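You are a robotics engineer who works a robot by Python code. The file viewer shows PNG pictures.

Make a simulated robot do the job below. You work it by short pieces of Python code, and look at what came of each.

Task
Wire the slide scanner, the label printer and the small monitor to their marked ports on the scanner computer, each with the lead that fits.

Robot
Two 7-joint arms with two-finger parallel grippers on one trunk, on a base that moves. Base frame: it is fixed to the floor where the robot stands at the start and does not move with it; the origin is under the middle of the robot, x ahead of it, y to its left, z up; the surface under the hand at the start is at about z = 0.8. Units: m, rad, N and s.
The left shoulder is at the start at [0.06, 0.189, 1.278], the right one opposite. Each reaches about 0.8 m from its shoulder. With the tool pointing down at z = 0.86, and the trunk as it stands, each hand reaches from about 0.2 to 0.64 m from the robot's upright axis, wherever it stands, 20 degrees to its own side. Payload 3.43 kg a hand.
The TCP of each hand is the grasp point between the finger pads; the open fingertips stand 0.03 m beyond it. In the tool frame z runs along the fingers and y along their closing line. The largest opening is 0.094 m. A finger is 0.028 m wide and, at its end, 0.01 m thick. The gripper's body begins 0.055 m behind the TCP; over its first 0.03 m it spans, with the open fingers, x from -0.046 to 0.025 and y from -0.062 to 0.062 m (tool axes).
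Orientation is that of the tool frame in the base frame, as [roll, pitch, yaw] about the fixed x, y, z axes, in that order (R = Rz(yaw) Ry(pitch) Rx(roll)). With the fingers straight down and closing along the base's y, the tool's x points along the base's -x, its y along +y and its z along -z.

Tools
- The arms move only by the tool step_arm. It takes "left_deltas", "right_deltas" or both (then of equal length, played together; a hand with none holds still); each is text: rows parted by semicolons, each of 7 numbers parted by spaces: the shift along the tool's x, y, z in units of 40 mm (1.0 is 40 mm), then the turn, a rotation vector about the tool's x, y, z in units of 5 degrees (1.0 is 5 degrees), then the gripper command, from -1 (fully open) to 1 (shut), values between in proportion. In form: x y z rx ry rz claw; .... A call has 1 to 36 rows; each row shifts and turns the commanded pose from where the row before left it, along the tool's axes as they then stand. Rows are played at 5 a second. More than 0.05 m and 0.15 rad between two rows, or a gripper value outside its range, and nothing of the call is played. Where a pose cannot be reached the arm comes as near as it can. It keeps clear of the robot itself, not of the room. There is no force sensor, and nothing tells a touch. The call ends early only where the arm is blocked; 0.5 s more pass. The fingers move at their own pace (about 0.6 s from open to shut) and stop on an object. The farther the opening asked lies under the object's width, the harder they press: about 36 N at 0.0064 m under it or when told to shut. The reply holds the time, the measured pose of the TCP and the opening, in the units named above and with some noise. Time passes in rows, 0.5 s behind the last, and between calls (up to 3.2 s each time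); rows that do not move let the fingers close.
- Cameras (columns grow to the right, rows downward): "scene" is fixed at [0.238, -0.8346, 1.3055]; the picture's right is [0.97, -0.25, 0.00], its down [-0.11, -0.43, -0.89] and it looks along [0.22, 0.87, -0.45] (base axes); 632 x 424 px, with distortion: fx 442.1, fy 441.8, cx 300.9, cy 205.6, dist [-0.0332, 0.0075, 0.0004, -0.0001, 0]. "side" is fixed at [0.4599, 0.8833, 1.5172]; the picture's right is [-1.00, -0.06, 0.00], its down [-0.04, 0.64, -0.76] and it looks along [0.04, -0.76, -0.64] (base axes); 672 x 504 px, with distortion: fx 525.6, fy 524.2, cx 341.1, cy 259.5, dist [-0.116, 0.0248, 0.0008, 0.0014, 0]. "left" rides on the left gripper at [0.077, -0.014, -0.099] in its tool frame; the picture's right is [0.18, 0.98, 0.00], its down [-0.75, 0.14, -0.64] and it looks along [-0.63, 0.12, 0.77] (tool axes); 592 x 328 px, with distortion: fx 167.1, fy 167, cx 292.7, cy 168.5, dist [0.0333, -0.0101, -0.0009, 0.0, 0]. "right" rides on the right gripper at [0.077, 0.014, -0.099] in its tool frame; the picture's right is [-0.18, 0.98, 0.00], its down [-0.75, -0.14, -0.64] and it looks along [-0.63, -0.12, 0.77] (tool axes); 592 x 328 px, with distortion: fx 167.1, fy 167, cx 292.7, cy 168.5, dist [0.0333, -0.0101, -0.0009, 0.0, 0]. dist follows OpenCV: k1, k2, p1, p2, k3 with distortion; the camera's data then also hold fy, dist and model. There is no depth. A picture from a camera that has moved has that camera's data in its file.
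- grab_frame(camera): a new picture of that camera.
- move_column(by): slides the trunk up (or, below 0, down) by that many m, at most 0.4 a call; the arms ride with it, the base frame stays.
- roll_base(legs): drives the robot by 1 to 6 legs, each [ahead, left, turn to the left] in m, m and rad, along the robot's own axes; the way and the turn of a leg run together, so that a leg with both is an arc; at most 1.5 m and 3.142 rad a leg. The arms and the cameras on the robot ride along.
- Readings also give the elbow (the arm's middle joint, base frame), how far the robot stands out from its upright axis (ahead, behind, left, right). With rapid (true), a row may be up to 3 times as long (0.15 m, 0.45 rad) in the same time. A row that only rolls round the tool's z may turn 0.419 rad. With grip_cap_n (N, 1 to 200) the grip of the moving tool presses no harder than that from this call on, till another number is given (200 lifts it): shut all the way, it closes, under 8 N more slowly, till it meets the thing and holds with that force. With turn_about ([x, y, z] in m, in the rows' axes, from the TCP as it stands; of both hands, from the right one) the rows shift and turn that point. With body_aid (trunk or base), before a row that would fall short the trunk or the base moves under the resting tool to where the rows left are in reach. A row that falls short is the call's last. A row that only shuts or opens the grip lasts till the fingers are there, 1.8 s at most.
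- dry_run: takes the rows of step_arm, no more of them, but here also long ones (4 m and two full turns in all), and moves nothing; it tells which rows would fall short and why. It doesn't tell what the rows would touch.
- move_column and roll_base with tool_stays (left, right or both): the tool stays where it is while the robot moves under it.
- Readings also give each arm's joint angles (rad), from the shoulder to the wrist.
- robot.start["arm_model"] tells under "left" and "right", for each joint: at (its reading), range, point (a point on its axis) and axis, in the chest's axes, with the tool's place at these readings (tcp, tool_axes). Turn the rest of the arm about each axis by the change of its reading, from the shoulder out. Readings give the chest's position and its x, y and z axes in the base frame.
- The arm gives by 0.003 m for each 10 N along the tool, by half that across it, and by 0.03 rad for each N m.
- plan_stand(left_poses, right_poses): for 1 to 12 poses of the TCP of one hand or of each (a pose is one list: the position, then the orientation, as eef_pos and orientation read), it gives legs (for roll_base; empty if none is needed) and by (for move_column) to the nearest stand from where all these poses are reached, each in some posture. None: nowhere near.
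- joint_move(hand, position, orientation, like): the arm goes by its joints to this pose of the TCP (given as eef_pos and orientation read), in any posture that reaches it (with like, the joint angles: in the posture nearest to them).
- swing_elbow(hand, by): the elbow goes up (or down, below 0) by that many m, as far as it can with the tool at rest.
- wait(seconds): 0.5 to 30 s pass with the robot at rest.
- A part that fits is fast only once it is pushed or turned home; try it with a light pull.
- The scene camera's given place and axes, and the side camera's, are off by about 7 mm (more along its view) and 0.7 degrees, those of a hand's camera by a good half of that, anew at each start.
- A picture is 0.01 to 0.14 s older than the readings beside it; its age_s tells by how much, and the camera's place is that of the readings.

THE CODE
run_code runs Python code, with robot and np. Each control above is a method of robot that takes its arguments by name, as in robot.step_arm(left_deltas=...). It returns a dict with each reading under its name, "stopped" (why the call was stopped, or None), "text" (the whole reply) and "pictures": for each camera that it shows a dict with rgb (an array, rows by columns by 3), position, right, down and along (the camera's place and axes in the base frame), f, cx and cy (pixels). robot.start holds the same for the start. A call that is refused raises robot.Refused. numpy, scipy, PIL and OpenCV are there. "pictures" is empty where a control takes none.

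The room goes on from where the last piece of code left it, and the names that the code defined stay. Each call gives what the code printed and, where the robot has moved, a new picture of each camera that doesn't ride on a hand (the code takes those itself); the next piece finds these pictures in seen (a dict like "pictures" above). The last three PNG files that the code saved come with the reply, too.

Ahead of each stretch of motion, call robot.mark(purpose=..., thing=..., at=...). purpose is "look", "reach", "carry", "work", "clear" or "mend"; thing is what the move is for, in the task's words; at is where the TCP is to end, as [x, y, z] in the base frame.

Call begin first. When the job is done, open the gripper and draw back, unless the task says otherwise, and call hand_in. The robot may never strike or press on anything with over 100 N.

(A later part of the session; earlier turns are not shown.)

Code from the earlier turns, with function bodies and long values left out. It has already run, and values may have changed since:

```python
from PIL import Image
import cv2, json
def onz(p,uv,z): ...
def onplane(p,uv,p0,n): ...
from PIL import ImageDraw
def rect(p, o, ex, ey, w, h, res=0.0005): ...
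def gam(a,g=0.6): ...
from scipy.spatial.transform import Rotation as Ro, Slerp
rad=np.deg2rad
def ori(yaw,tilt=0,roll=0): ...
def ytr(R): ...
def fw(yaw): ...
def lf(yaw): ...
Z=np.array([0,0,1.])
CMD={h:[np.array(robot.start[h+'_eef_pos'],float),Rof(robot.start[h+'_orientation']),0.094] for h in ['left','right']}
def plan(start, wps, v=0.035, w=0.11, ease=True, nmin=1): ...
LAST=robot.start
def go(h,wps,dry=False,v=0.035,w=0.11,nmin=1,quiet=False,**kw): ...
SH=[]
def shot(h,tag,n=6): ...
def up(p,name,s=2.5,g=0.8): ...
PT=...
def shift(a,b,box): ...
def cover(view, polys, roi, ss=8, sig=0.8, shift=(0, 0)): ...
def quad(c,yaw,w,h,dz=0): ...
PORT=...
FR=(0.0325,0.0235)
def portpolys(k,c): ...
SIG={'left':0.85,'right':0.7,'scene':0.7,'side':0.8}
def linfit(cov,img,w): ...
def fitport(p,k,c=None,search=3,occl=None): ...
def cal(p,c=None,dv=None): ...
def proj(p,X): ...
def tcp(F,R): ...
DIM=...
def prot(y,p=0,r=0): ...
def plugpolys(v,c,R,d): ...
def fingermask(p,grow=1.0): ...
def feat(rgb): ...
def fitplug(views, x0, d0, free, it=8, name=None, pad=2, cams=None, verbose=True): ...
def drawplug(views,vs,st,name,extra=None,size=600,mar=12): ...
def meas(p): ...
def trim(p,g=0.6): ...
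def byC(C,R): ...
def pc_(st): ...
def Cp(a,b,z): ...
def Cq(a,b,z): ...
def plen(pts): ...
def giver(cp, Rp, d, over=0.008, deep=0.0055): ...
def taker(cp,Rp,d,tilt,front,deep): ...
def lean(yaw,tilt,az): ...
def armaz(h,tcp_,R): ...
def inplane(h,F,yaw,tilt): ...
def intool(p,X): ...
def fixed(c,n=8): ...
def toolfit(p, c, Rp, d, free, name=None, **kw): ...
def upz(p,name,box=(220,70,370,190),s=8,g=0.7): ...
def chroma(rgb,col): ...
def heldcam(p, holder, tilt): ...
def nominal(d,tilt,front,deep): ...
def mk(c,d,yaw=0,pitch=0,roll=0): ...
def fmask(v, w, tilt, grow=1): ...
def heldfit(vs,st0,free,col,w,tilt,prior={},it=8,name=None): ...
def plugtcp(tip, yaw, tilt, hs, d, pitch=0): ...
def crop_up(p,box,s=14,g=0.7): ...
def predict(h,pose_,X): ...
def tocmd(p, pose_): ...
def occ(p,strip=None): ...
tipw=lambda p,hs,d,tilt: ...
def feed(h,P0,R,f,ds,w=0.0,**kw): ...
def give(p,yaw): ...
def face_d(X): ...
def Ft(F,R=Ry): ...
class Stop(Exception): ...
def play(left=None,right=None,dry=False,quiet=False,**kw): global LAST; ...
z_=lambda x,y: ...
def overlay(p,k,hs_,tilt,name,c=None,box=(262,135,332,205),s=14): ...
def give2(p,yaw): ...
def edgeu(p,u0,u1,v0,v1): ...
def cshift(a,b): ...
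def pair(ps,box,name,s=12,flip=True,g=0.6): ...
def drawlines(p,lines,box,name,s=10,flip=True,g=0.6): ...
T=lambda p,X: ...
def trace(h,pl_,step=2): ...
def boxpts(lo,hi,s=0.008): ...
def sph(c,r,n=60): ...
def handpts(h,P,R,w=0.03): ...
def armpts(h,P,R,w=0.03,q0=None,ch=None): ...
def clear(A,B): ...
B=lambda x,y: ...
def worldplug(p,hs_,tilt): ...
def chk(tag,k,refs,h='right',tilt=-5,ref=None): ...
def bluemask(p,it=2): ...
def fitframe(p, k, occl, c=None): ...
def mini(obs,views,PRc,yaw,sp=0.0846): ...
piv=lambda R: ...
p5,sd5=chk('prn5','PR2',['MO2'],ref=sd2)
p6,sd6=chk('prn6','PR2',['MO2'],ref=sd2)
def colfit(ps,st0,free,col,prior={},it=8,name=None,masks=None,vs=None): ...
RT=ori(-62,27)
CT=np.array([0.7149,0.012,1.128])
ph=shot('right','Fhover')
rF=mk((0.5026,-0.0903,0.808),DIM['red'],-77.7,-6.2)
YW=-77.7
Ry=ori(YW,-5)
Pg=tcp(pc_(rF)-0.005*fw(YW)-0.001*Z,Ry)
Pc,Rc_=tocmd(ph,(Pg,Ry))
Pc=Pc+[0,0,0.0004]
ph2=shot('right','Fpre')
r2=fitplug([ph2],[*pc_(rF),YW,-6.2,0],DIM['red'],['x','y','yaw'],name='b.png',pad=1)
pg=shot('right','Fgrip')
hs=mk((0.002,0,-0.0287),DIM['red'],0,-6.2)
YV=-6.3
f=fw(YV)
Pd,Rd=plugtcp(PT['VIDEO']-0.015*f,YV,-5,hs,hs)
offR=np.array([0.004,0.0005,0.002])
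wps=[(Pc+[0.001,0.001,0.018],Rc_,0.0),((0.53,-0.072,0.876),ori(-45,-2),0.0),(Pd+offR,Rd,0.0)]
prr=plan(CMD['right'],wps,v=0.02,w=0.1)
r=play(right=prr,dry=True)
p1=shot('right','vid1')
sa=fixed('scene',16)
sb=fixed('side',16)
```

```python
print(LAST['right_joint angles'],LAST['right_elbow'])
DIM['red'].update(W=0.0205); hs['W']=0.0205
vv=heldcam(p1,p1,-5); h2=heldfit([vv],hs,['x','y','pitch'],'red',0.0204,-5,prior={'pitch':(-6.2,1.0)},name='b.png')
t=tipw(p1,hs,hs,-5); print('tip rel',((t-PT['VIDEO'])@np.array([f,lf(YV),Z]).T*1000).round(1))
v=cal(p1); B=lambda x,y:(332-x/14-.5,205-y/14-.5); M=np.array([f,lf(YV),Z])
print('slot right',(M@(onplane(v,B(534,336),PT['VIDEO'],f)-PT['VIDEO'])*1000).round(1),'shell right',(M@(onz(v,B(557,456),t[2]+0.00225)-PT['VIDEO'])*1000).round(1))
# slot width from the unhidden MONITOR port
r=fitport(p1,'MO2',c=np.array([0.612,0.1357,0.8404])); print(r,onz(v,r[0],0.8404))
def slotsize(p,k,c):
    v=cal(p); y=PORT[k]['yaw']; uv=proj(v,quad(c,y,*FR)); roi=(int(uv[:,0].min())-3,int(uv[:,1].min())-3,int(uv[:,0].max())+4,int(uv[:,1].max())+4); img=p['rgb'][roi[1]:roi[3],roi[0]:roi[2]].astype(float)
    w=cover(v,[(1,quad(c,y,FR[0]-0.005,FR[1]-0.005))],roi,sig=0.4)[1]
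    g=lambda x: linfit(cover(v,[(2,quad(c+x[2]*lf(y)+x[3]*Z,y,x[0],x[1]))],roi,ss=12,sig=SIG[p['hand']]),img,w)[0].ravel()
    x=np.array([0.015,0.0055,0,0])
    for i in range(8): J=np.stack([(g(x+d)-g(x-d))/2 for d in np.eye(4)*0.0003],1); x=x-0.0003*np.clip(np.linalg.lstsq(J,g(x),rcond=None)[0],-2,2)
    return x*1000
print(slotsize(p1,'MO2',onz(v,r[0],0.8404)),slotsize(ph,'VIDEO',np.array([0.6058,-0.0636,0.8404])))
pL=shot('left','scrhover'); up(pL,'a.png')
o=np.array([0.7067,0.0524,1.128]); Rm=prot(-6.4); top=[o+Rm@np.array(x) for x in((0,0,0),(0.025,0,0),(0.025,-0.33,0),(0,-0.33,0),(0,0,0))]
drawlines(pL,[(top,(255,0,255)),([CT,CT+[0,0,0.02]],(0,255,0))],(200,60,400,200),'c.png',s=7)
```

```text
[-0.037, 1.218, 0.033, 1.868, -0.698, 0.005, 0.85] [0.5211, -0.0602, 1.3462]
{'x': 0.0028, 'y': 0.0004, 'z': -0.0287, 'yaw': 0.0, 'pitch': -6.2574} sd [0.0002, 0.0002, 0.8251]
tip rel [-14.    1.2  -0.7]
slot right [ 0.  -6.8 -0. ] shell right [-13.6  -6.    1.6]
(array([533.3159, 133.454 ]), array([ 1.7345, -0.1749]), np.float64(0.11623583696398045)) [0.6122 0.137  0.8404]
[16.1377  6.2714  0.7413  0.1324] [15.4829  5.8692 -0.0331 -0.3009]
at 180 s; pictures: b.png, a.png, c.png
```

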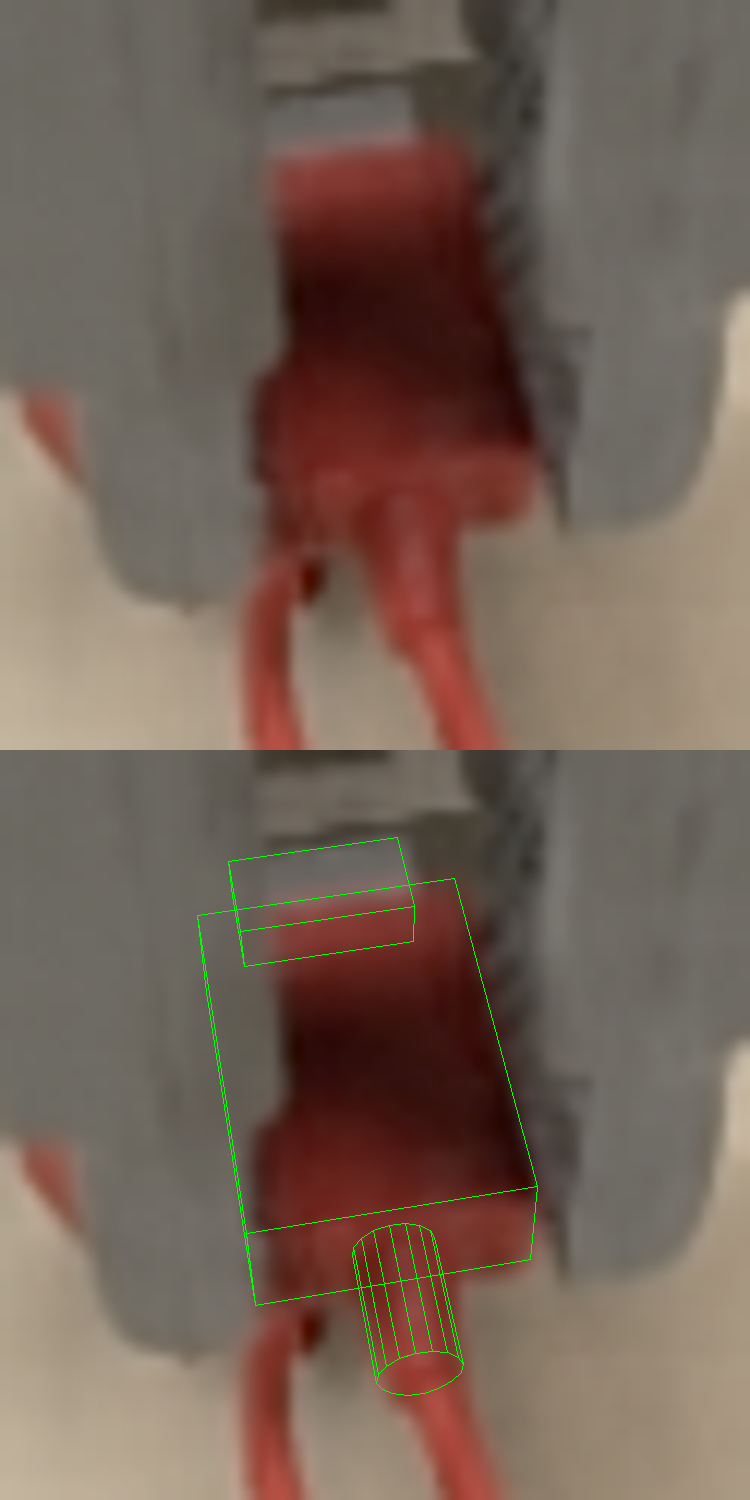

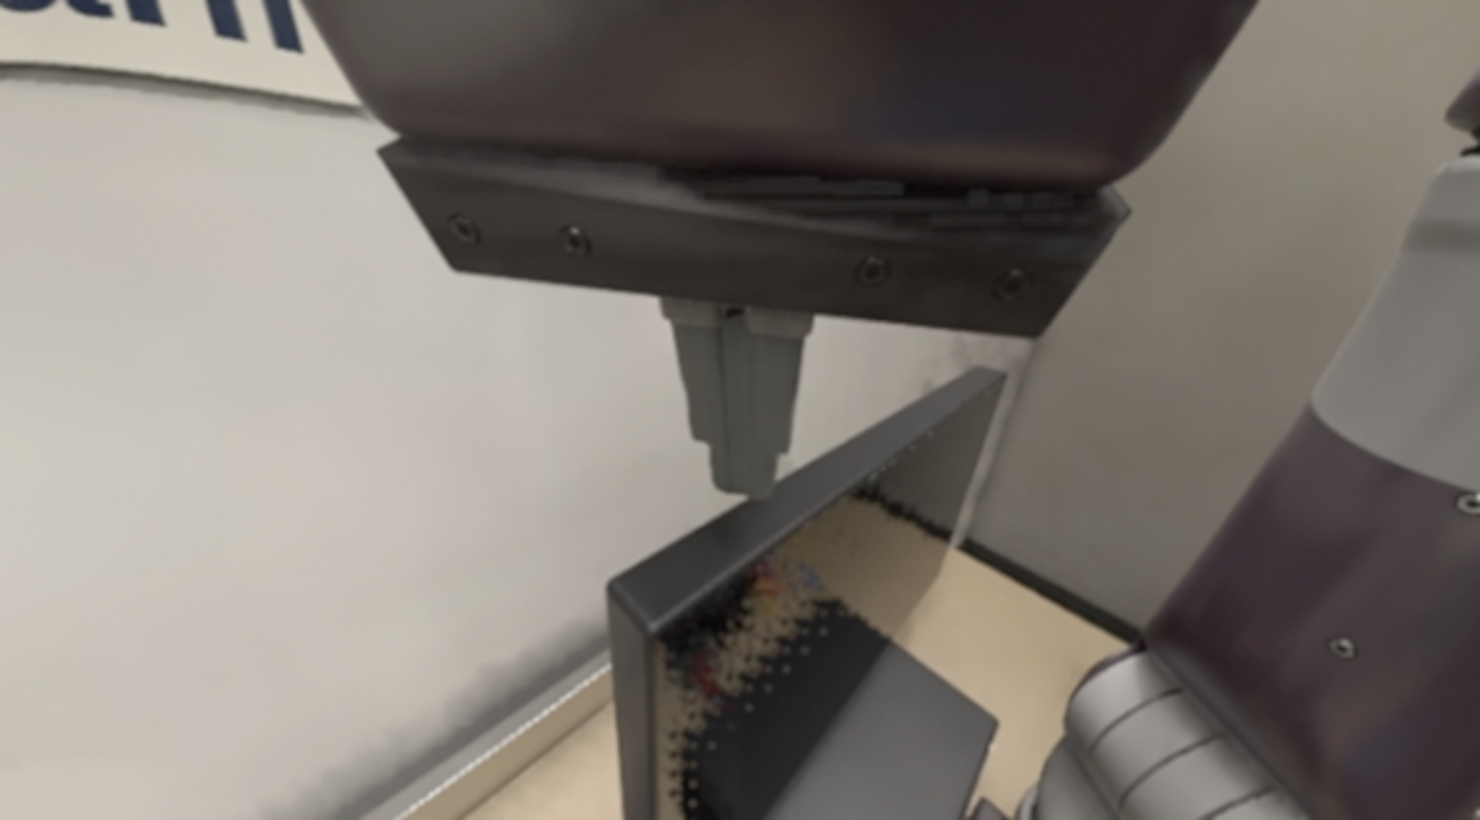

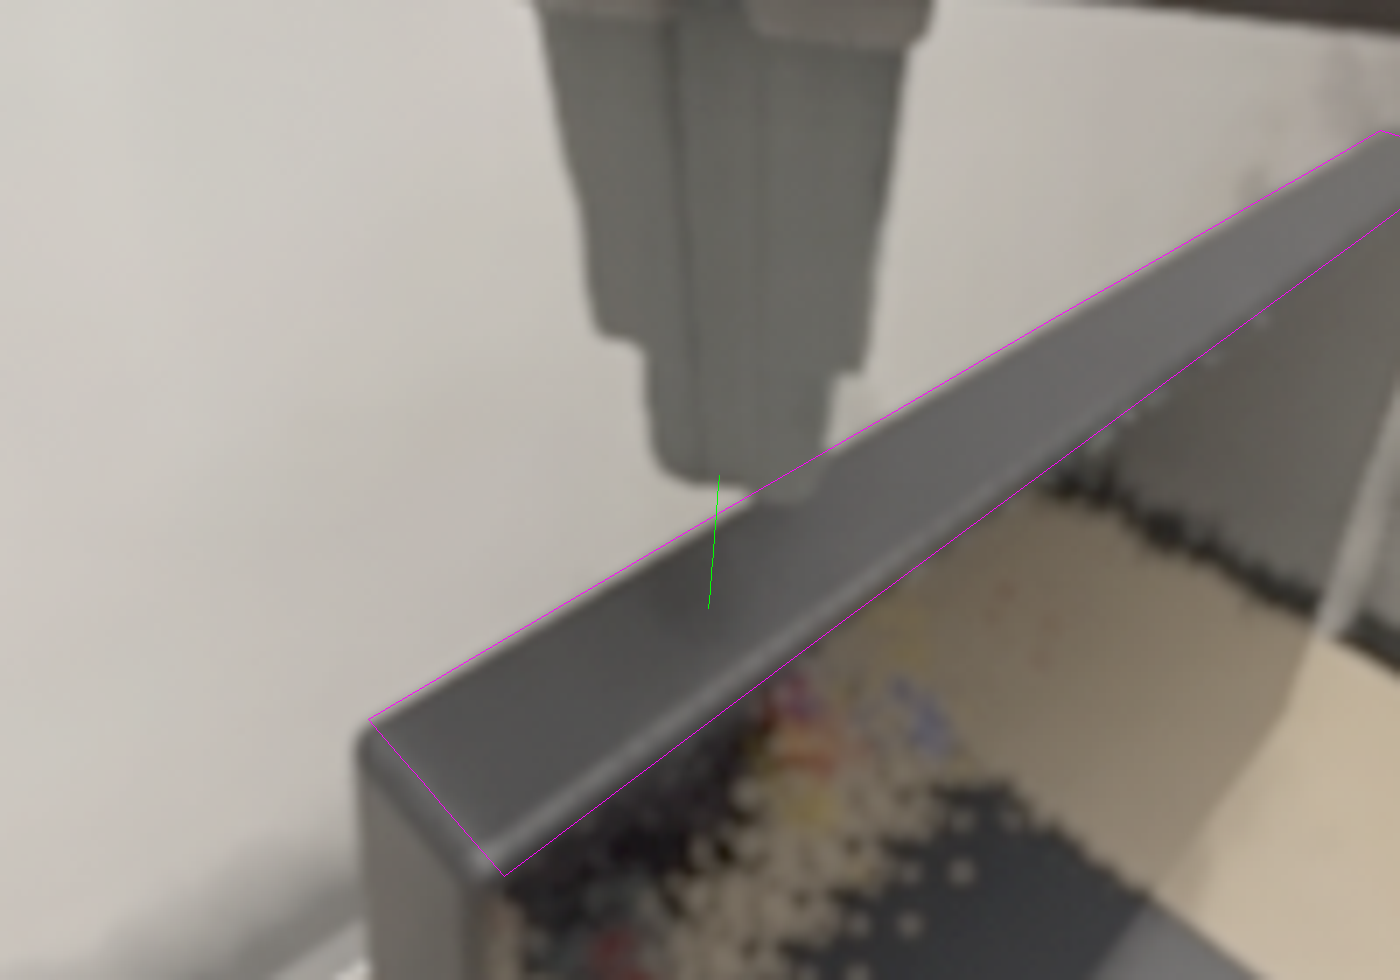

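```python
CT=np.array([0.7137,0.001,1.128]); PT_=byC(CT,RT); offL=-(meas(pL)-CMD['left'][0]); print(offL)
hz=fw(-62)
pll=[[PT_+offL+Z*d+hz*e,RT,0.0] for d,e in((0.013,0),(0.006,0),(0.001,0),(-0.002,0.0005),(-0.0045,0.001),(-0.006,0.0013))]
P0=CMD['right'][0]+0.0005*Z-0.0002*lf(YV); RI=Ro.from_euler('z',rad(0.2)).as_matrix()@Ro.from_rotvec(-lf(YV)*rad(0.4)).as_matrix()@CMD['right'][1]
g0=give(p1,YV); print(g0); sd2=sb
prr=[[P0+f*d,RI,0.0] for d in (0.001,0.003,0.005,0.008,0.010,0.012,0.014,0.016,0.0175,0.019)]
robot.mark(purpose='work',thing='red plug into the VIDEO port, left hand steadying the monitor',at=[float(x) for x in Pd+0.0225*f])
play(left=pll,right=prr)
PT['VID2']=PT['VIDEO']+0.00095*lf(YV); PORT['VID2']=PORT['VIDEO']
def mshift(a,b): return shift(a,b,(222,215,245,248))[0].round(2),shift(a,b,(212,115,235,135))[0].round(2)
p3,sd3=chk('vid3','VID2',['MO2']); print('monitor',mshift(sd2,sd3),LAST['right_joint angles']); overlay(p3,'VID2',hs,-5,'b.png'); pair([sd2,sd3],(290,205,340,250),'z.png',s=14,flip=False)
```

```text
[0.002  0.0013 0.002 ]
(array([-2.8,  0.4, -2.6]), array([-0.03,  0.23, -0.21]))
left t 182.9 pos [0.7131 0.0015 1.1629] ytr [-62.   26.9   0.5] err mm [-2.6 -0.9  6. ] rot [ 0.29 -0.4   0.05] grip 0.0 stopped None
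right t 182.9 pos [ 0.5815 -0.0593  0.8684] ytr [-6.7  1.1 -0.2] err mm [-6.2  0.3 -2.9] rot [-0.15  0.53 -0.59] grip 0.0203 stopped None
give (array([-6.5, -0.3, -3. ]), array([-0.2 ,  0.51, -0.59]))
tip rel [ 1.3 -0.8 -0.6]
monitor (array([ 0.01, -0.  ]), array([0.  , 0.01])) [-0.031, 1.354, -0.213, 1.925, -0.136, 0.058, 0.284]
at 183 s; pictures: scene, side, b.png, z.png
```

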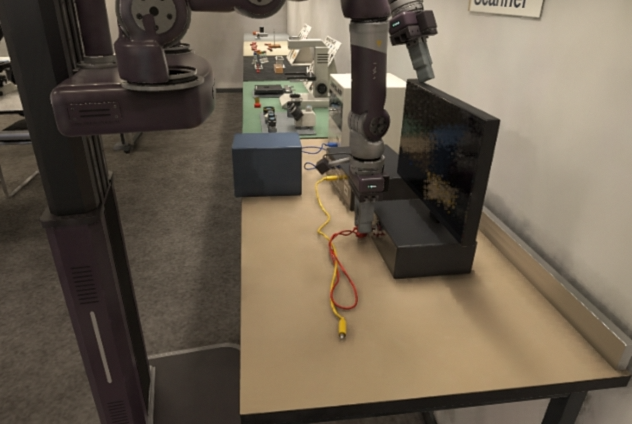

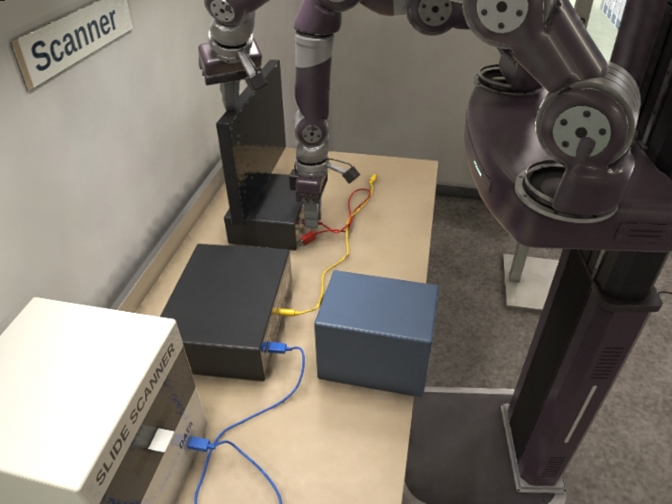

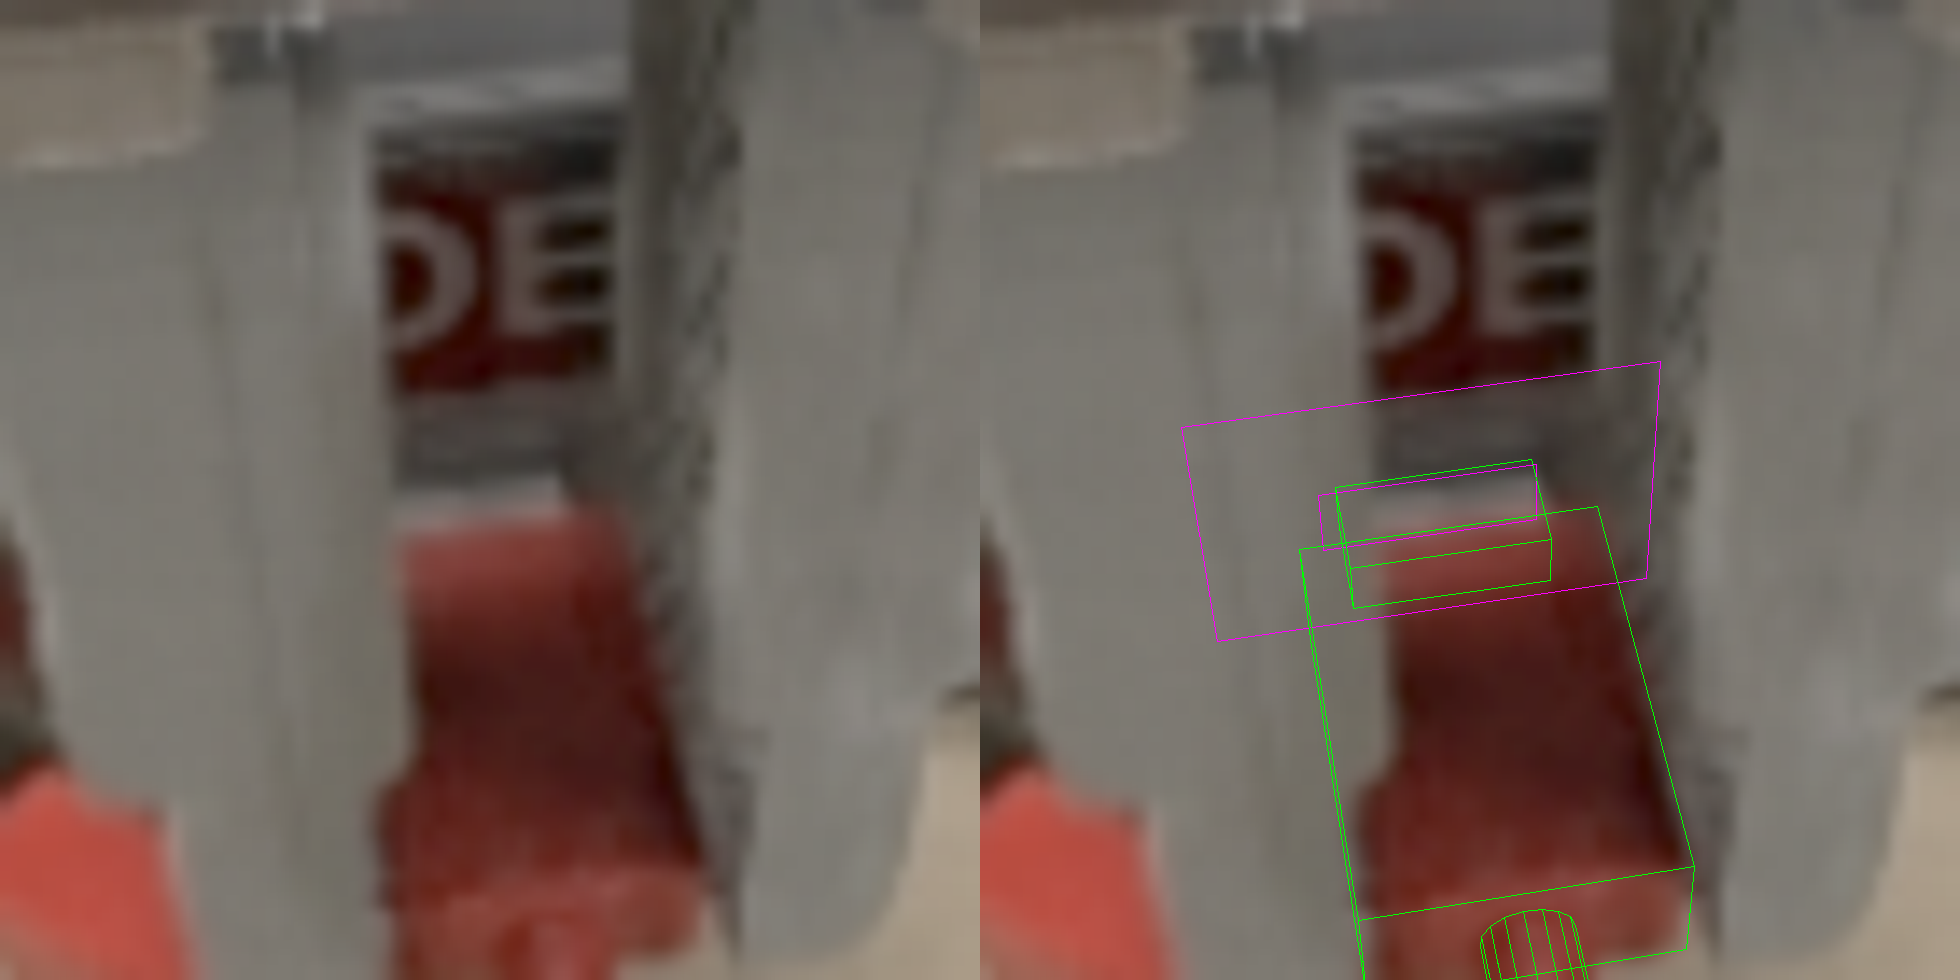

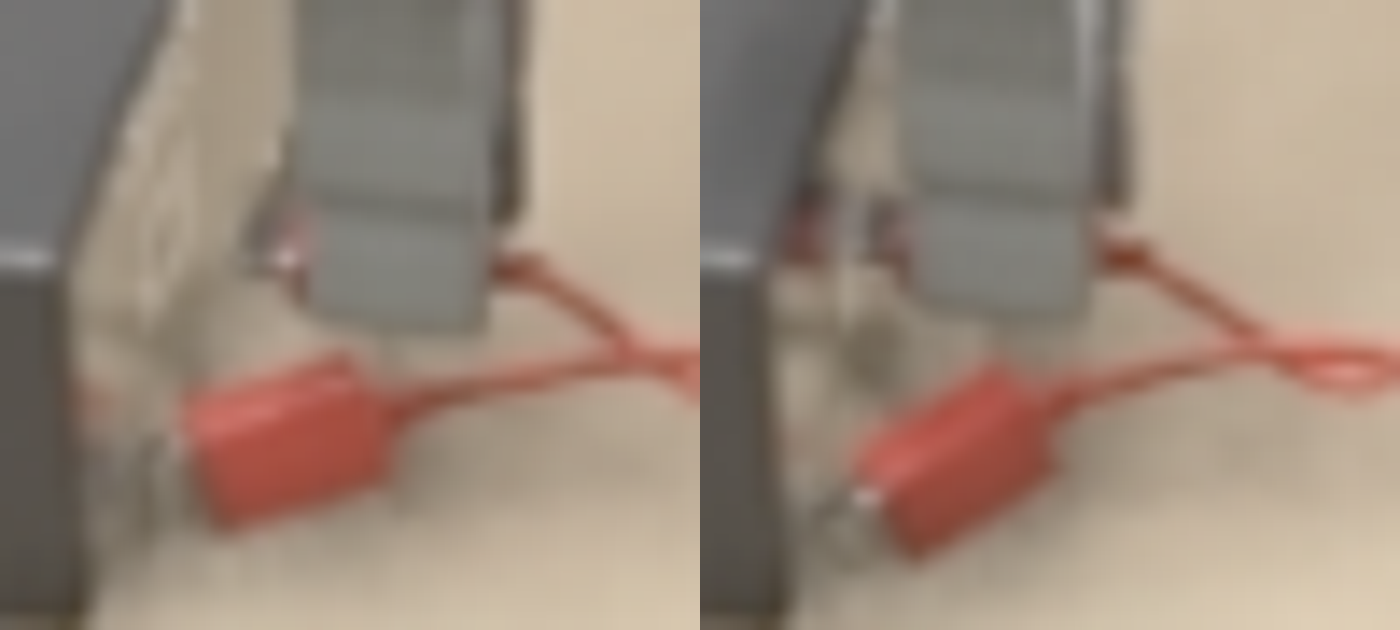

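```python
RI2=Ro.from_euler('z',rad(0.3)).as_matrix()@Ro.from_rotvec(-lf(YV)*rad(0.4)).as_matrix()@RI; piv=lambda R: R@ori(0,-5).T@(pc_(hs)+[0.02,0,-0.002]); PB=P0+piv(RI)-piv(RI2)
feed('right',PB,RI2,f,[0.0205,0.022,0.0235,0.025])
p4,sd4=chk('vid4','VID2',[]); print('monitor',mshift(sd2,sd4)); overlay(p4,'VID2',hs,-5,'b.png'); pair([sd3,sd4],(290,205,340,250),'z.png',s=14,flip=False)
```

```text
give (array([-10.5,  -0.9,  -2.3]), array([-0.39,  1.14, -0.03]))
tip rel [ 3.1 -1.2 -0.2]
monitor (array([ 0.01, -0.01]), array([0.  , 0.01]))
at 184 s; pictures: scene, side, b.png, z.png
```

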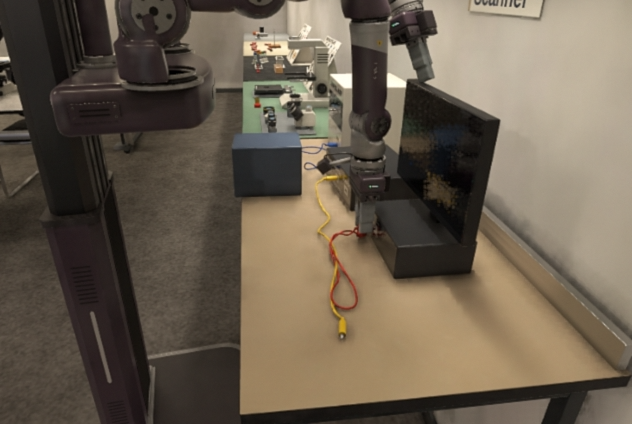

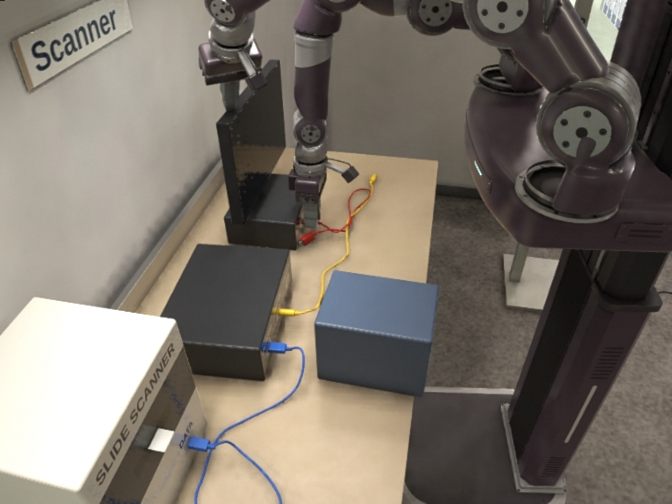

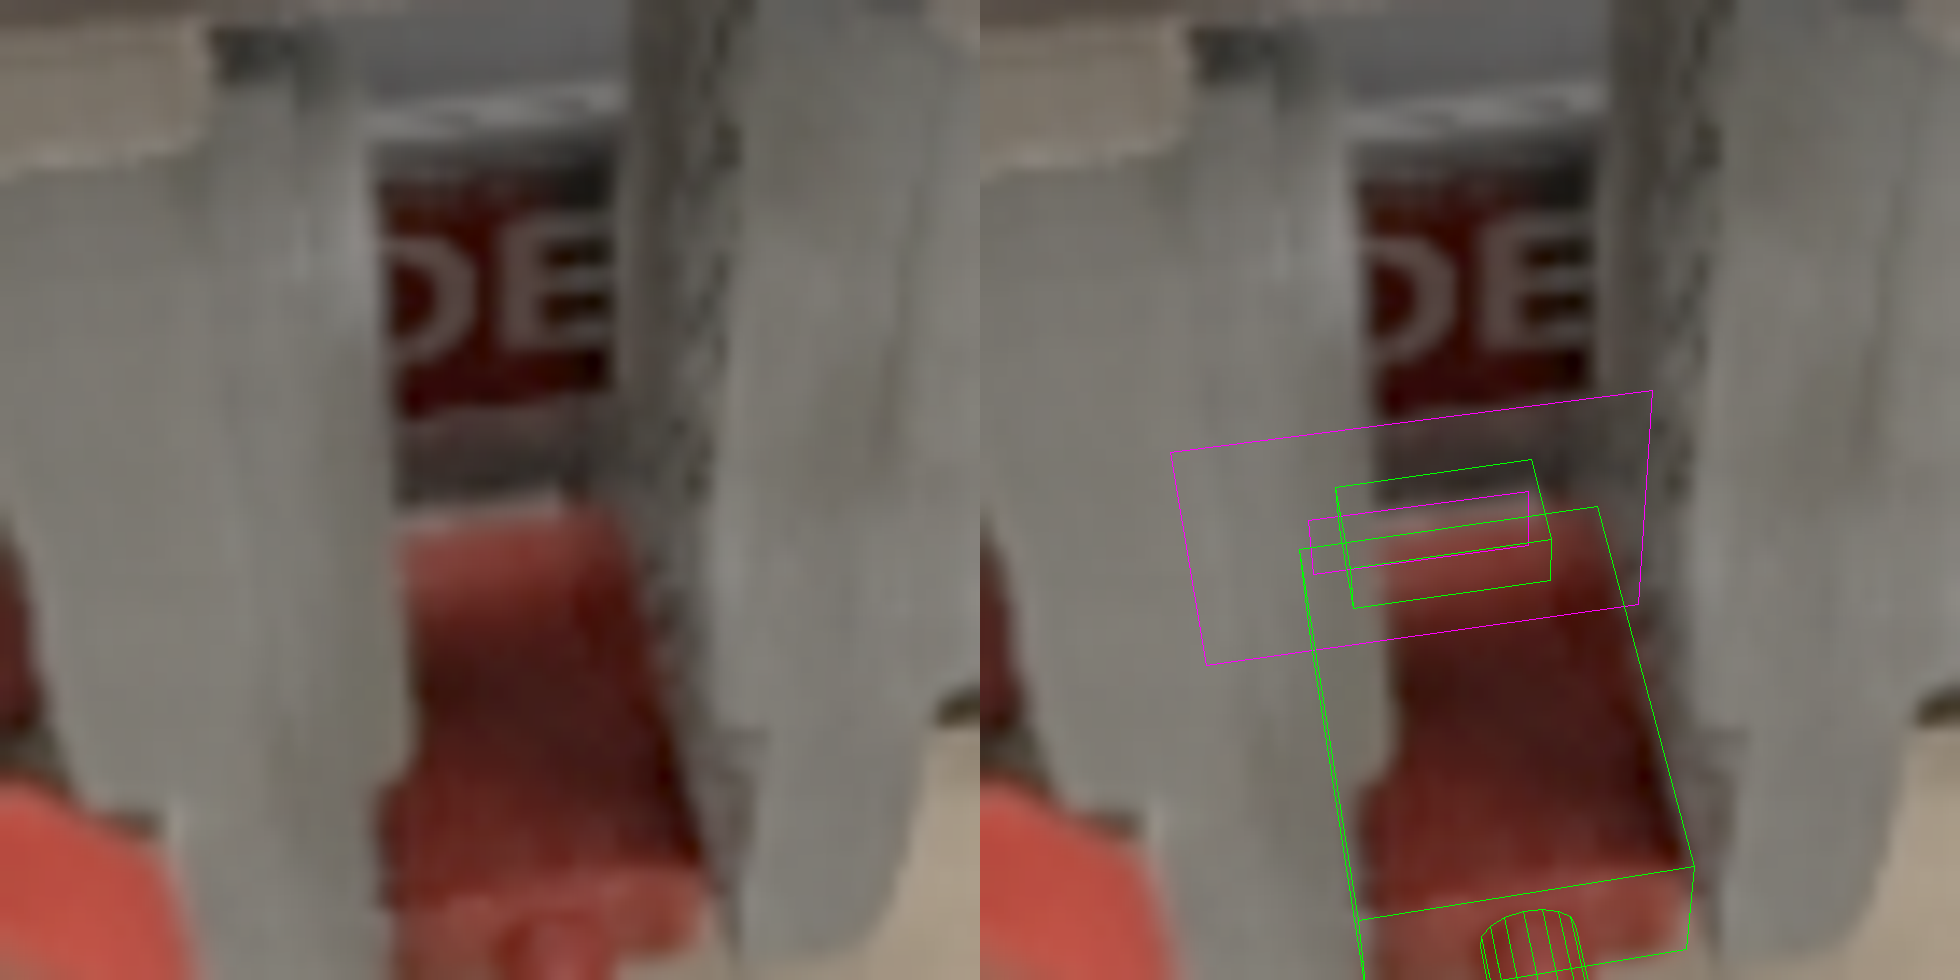

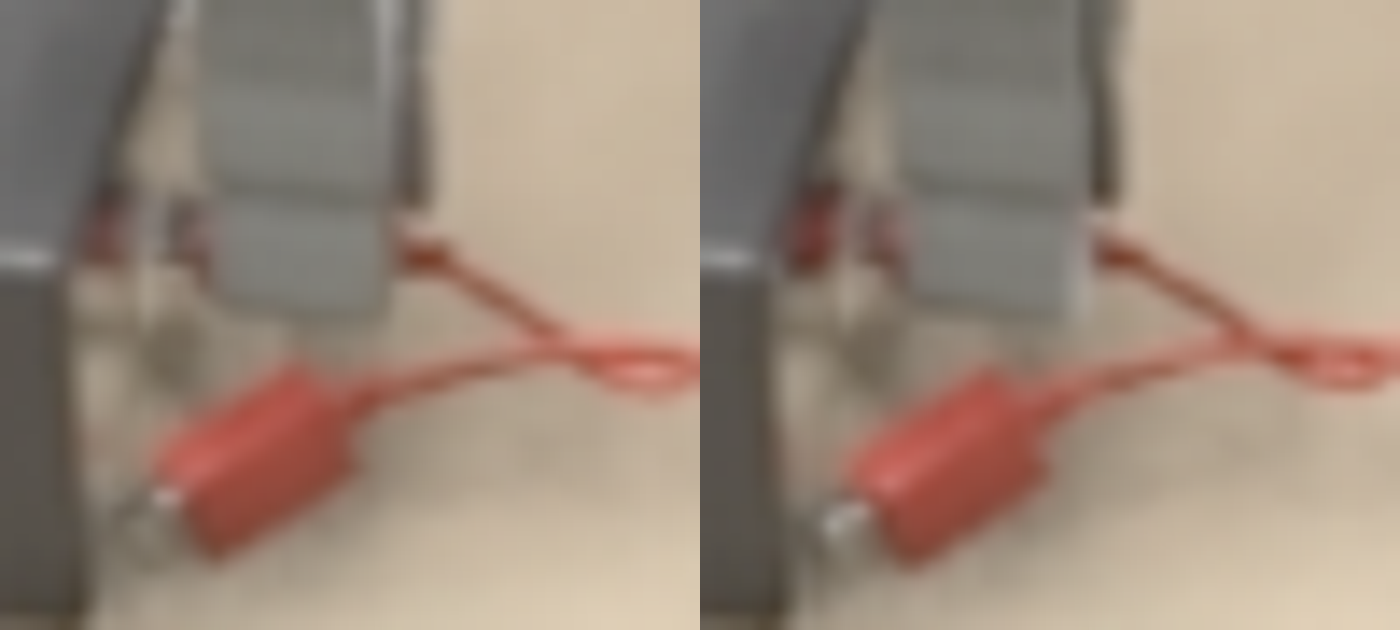

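```python
print(LAST['text'])
ims=[]
for tag,k,c in (('Fhover','VIDEO',(0.6058,-0.0636,0.8404)),('vid1','MO2',(0.6122,0.137,0.8404)),('scn4','MO2',(0.6099,0.1379,0.8404)),('prn2','MO2',(0.6099,0.138,0.8404)),('scn1','MO2',(0.6093,0.1377,0.8404)),('prn1','VIDEO',(0.6066,-0.0614,0.8404))):
    p=[q for q in SH if q['tag']==tag][0]; y=PORT[k]['yaw']; a=rect(cal(p),np.array(c)+lf(y)*0.022+Z*0.016,-lf(y),-Z,0.044,0.032,res=0.00008); ims.append(gam(a,0.7))
Image.fromarray(np.vstack([np.hstack(ims[:3]),np.hstack(ims[3:])])).save('a.png')
out=[]
for p in SH:
    a=p['rgb'].astype(int); m=(a[...,0]-a[...,1]>60)&(a[...,0]>90); n,l,stt,cen=cv2.connectedComponentsWithStats(cv2.erode(m.astype(np.uint8),np.ones((7,7),np.uint8)))
    for i in range(1,n):
        if stt[i,4]>60: out.append((stt[i,4],p['tag'],p['hand'],cen[i].round().astype(int),p))
out.sort(key=lambda x:-x[0]); seen_=set(); T_=[]
for ar,tag,h,c,p in out:
    if (tag,h,c[0]//40) in seen_ or tag.startswith(('vid','Fg','Fp','prn3','prn4','prn5')): continue
    seen_.add((tag,h,c[0]//40)); im=Image.fromarray(gam(p['rgb'],0.8)).crop((c[0]-36,c[1]-30,c[0]+36,c[1]+30)).resize((432,360),Image.BICUBIC).rotate(180); ImageDraw.Draw(im).text((3,3),tag+' '+h,fill=(0,0,255)); T_.append(np.array(im))
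    if len(T_)==12: break
while len(T_)<12: T_.append(T_[0]*0)
Image.fromarray(np.vstack([np.hstack(T_[i:i+4]) for i in (0,4,8)])).save('b.png')
```

```text
clock: 184.0
left_eef_pos: [0.713, 0.0015, 1.1629]
left_orientation: [3.128, 0.471, 2.054]
left_grip_width: 0.0
left_joint angles: [-0.456, 0.764, 0.195, 1.129, 0.414, 0.7, -0.901]
left_elbow: [0.4427, 0.1955, 1.4484]
right_eef_pos: [0.582, -0.0601, 0.8694]
right_orientation: [-3.135, 0.015, 3.04]
right_grip_width: 0.0203
right_joint angles: [-0.03, 1.358, -0.215, 1.913, -0.133, 0.072, 0.269]
right_elbow: [0.5229, -0.0607, 1.3402]
right joints allow a turn about the tool's z of: [2.793, -3.316]
trunk travel left (down, up): [-0.844, 0.146]
robot x, y, heading: [0.1516, 0.1175, -0.001]
stands out: [0.605, 0.246, 0.277, 0.265]
chest position: [0.147, 0.1197, 1.2712]
chest axes: [[1.0, 0.0007, 0.0008], [-0.0007, 1.0, -0.0001], [-0.0008, 0.0001, 1.0]]
at 184 s; pictures: a.png, b.png
```

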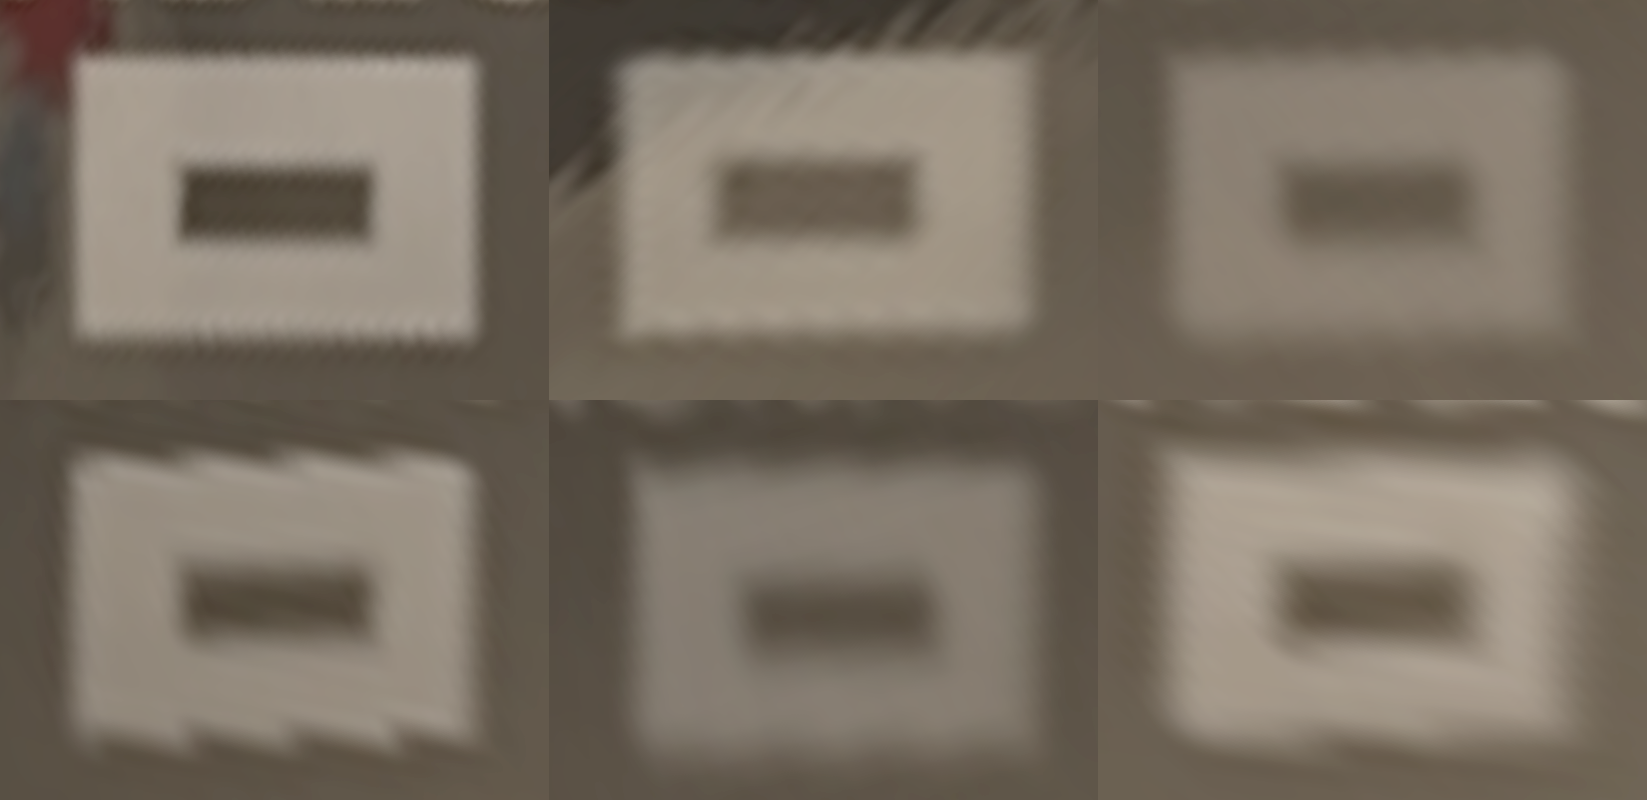

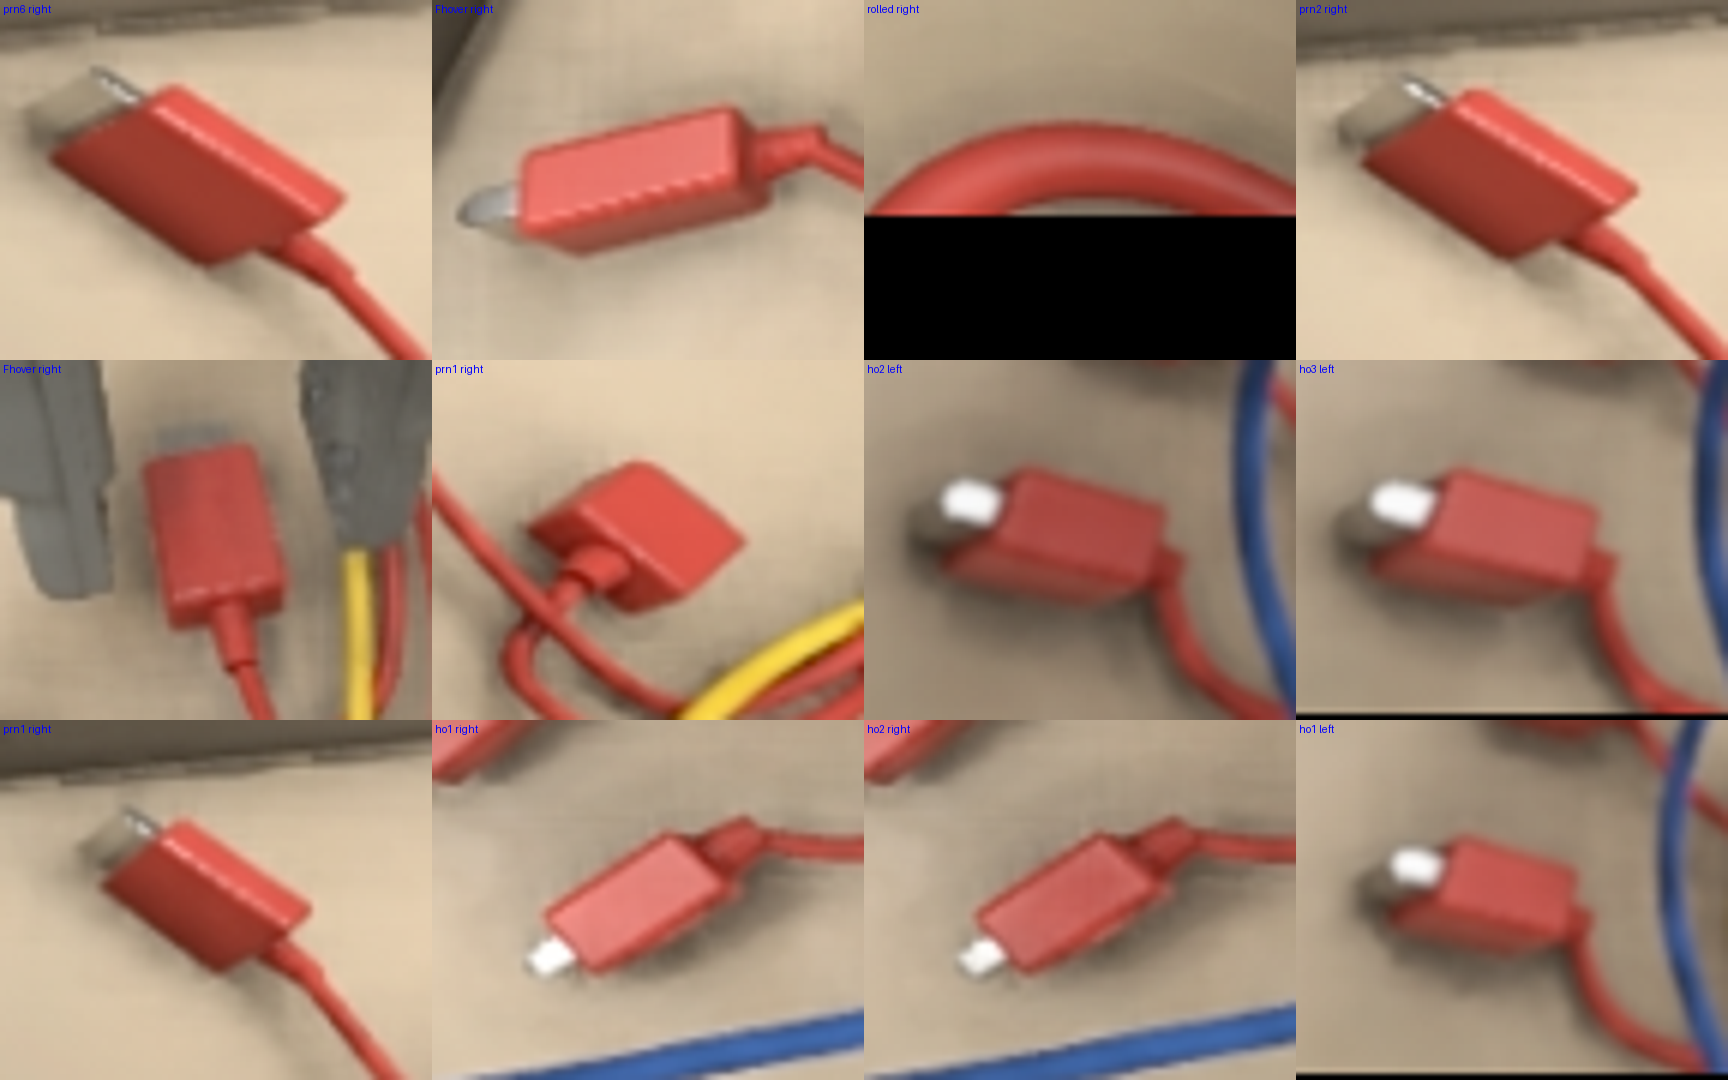

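```python
bx=(455,95,560,250)
print('chest shift px', shift(sd2,sd3,bx)[0].round(2),shift(sd2,sd4,bx)[0].round(2))
print('column', shift(sd2,sd3,(540,270,665,330))[0].round(2),shift(sd2,sd4,(540,270,665,330))[0].round(2))
print('base', shift(sd2,sd3,(410,380,560,500))[0].round(2),shift(sd2,sd4,(410,380,560,500))[0].round(2))
c=cal(sd4); print('px per mm',(proj(c,[0.251,0.2,1.15])-proj(c,[0.25,0.2,1.15])))
print('yellow insertion', shift(sd6,sd5,bx)[0].round(2))
drawplug([fixed('scene',16),sd4],[cal(fixed('scene',16)),cal(sd4)],worldplug(p4,hs,-5),'c.png',mar=8,extra=portpolys('VID2',PT['VID2']))
```

```text
chest shift px [2.28 0.1 ] [2.61 0.16]
column [0.64 0.15] [0.7  0.21]
base [0.16 0.  ] [0.17 0.03]
px per mm [-0.6822 -0.0268]
yellow insertion [1.08 0.09]
at 184 s; pictures: c.png
```

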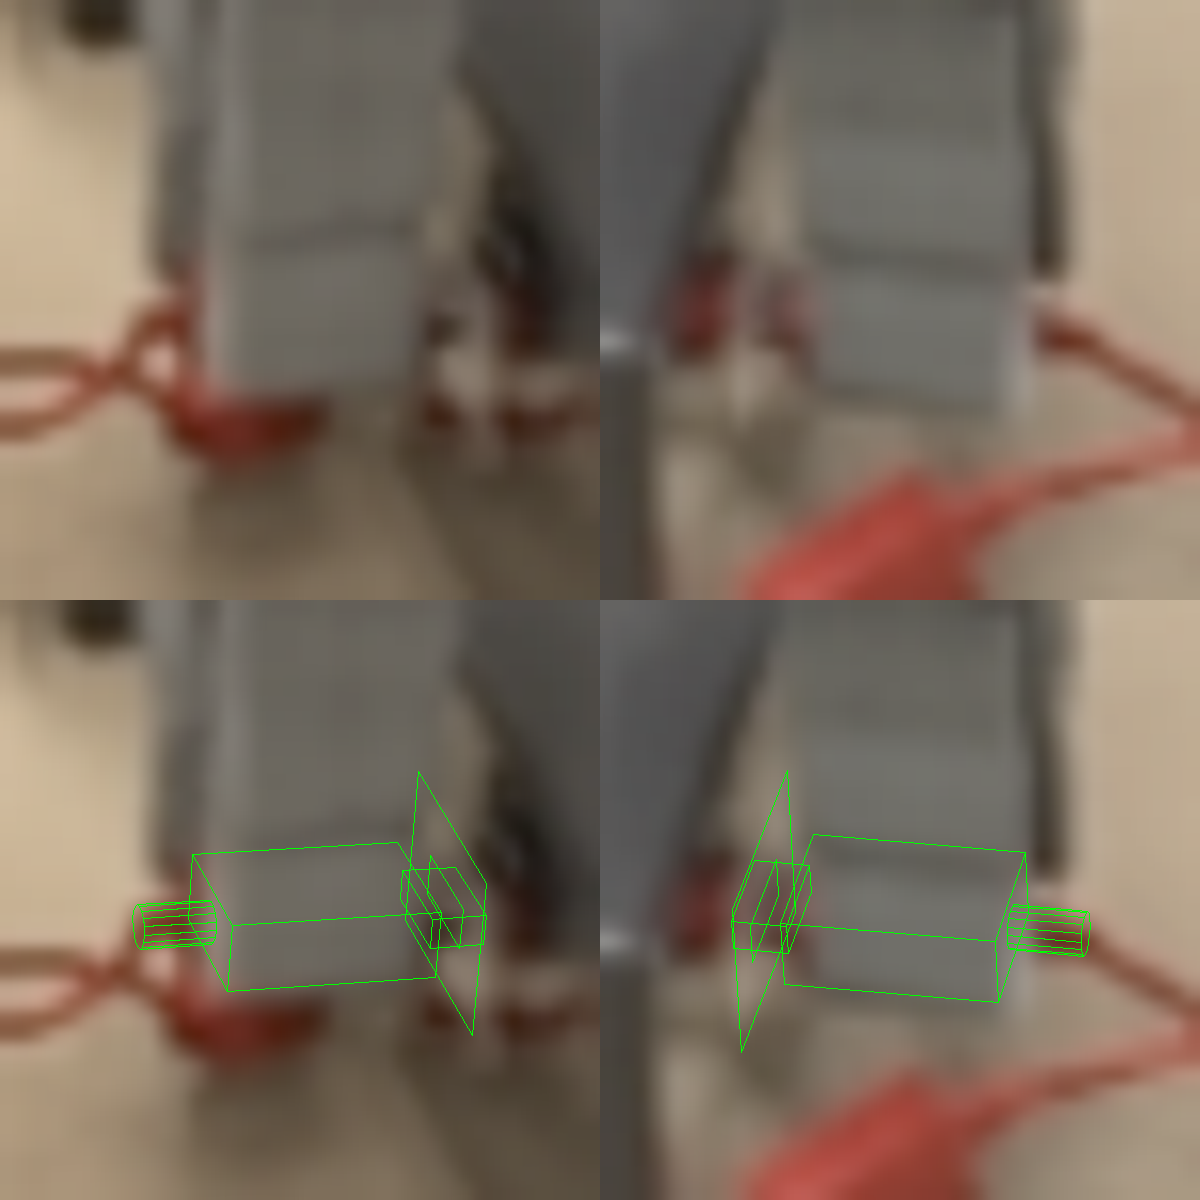

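```python
RI3=Ro.from_euler('z',rad(-0.3)).as_matrix()@Ro.from_rotvec(-lf(YV)*rad(0.5)).as_matrix()@RI2; PB3=P0+piv(RI)-piv(RI3)+0.0003*lf(YV)
feed('right',PB3,RI3,f,[0.026,0.027,0.028,0.029])
p5,sd5=chk('vid5','VID2',[]); print('monitor',mshift(sd2,sd5),ytr(p5['R'])); pair([p3,p4,p5],(275,150,315,205),'b.png',s=14); pair([sd4,sd5],(290,205,340,250),'z.png',s=14,flip=False)
```

```text
give (array([-10.5,  -0.6,  -3. ]), array([-0.31,  0.95, -0.42]))
tip rel [ 7.2 -0.8 -0.7]
monitor (array([ 0.  , -0.02]), array([-0., -0.])) [-6.517   1.547  -0.3203]
at 185 s; pictures: scene, side, b.png, z.png
```

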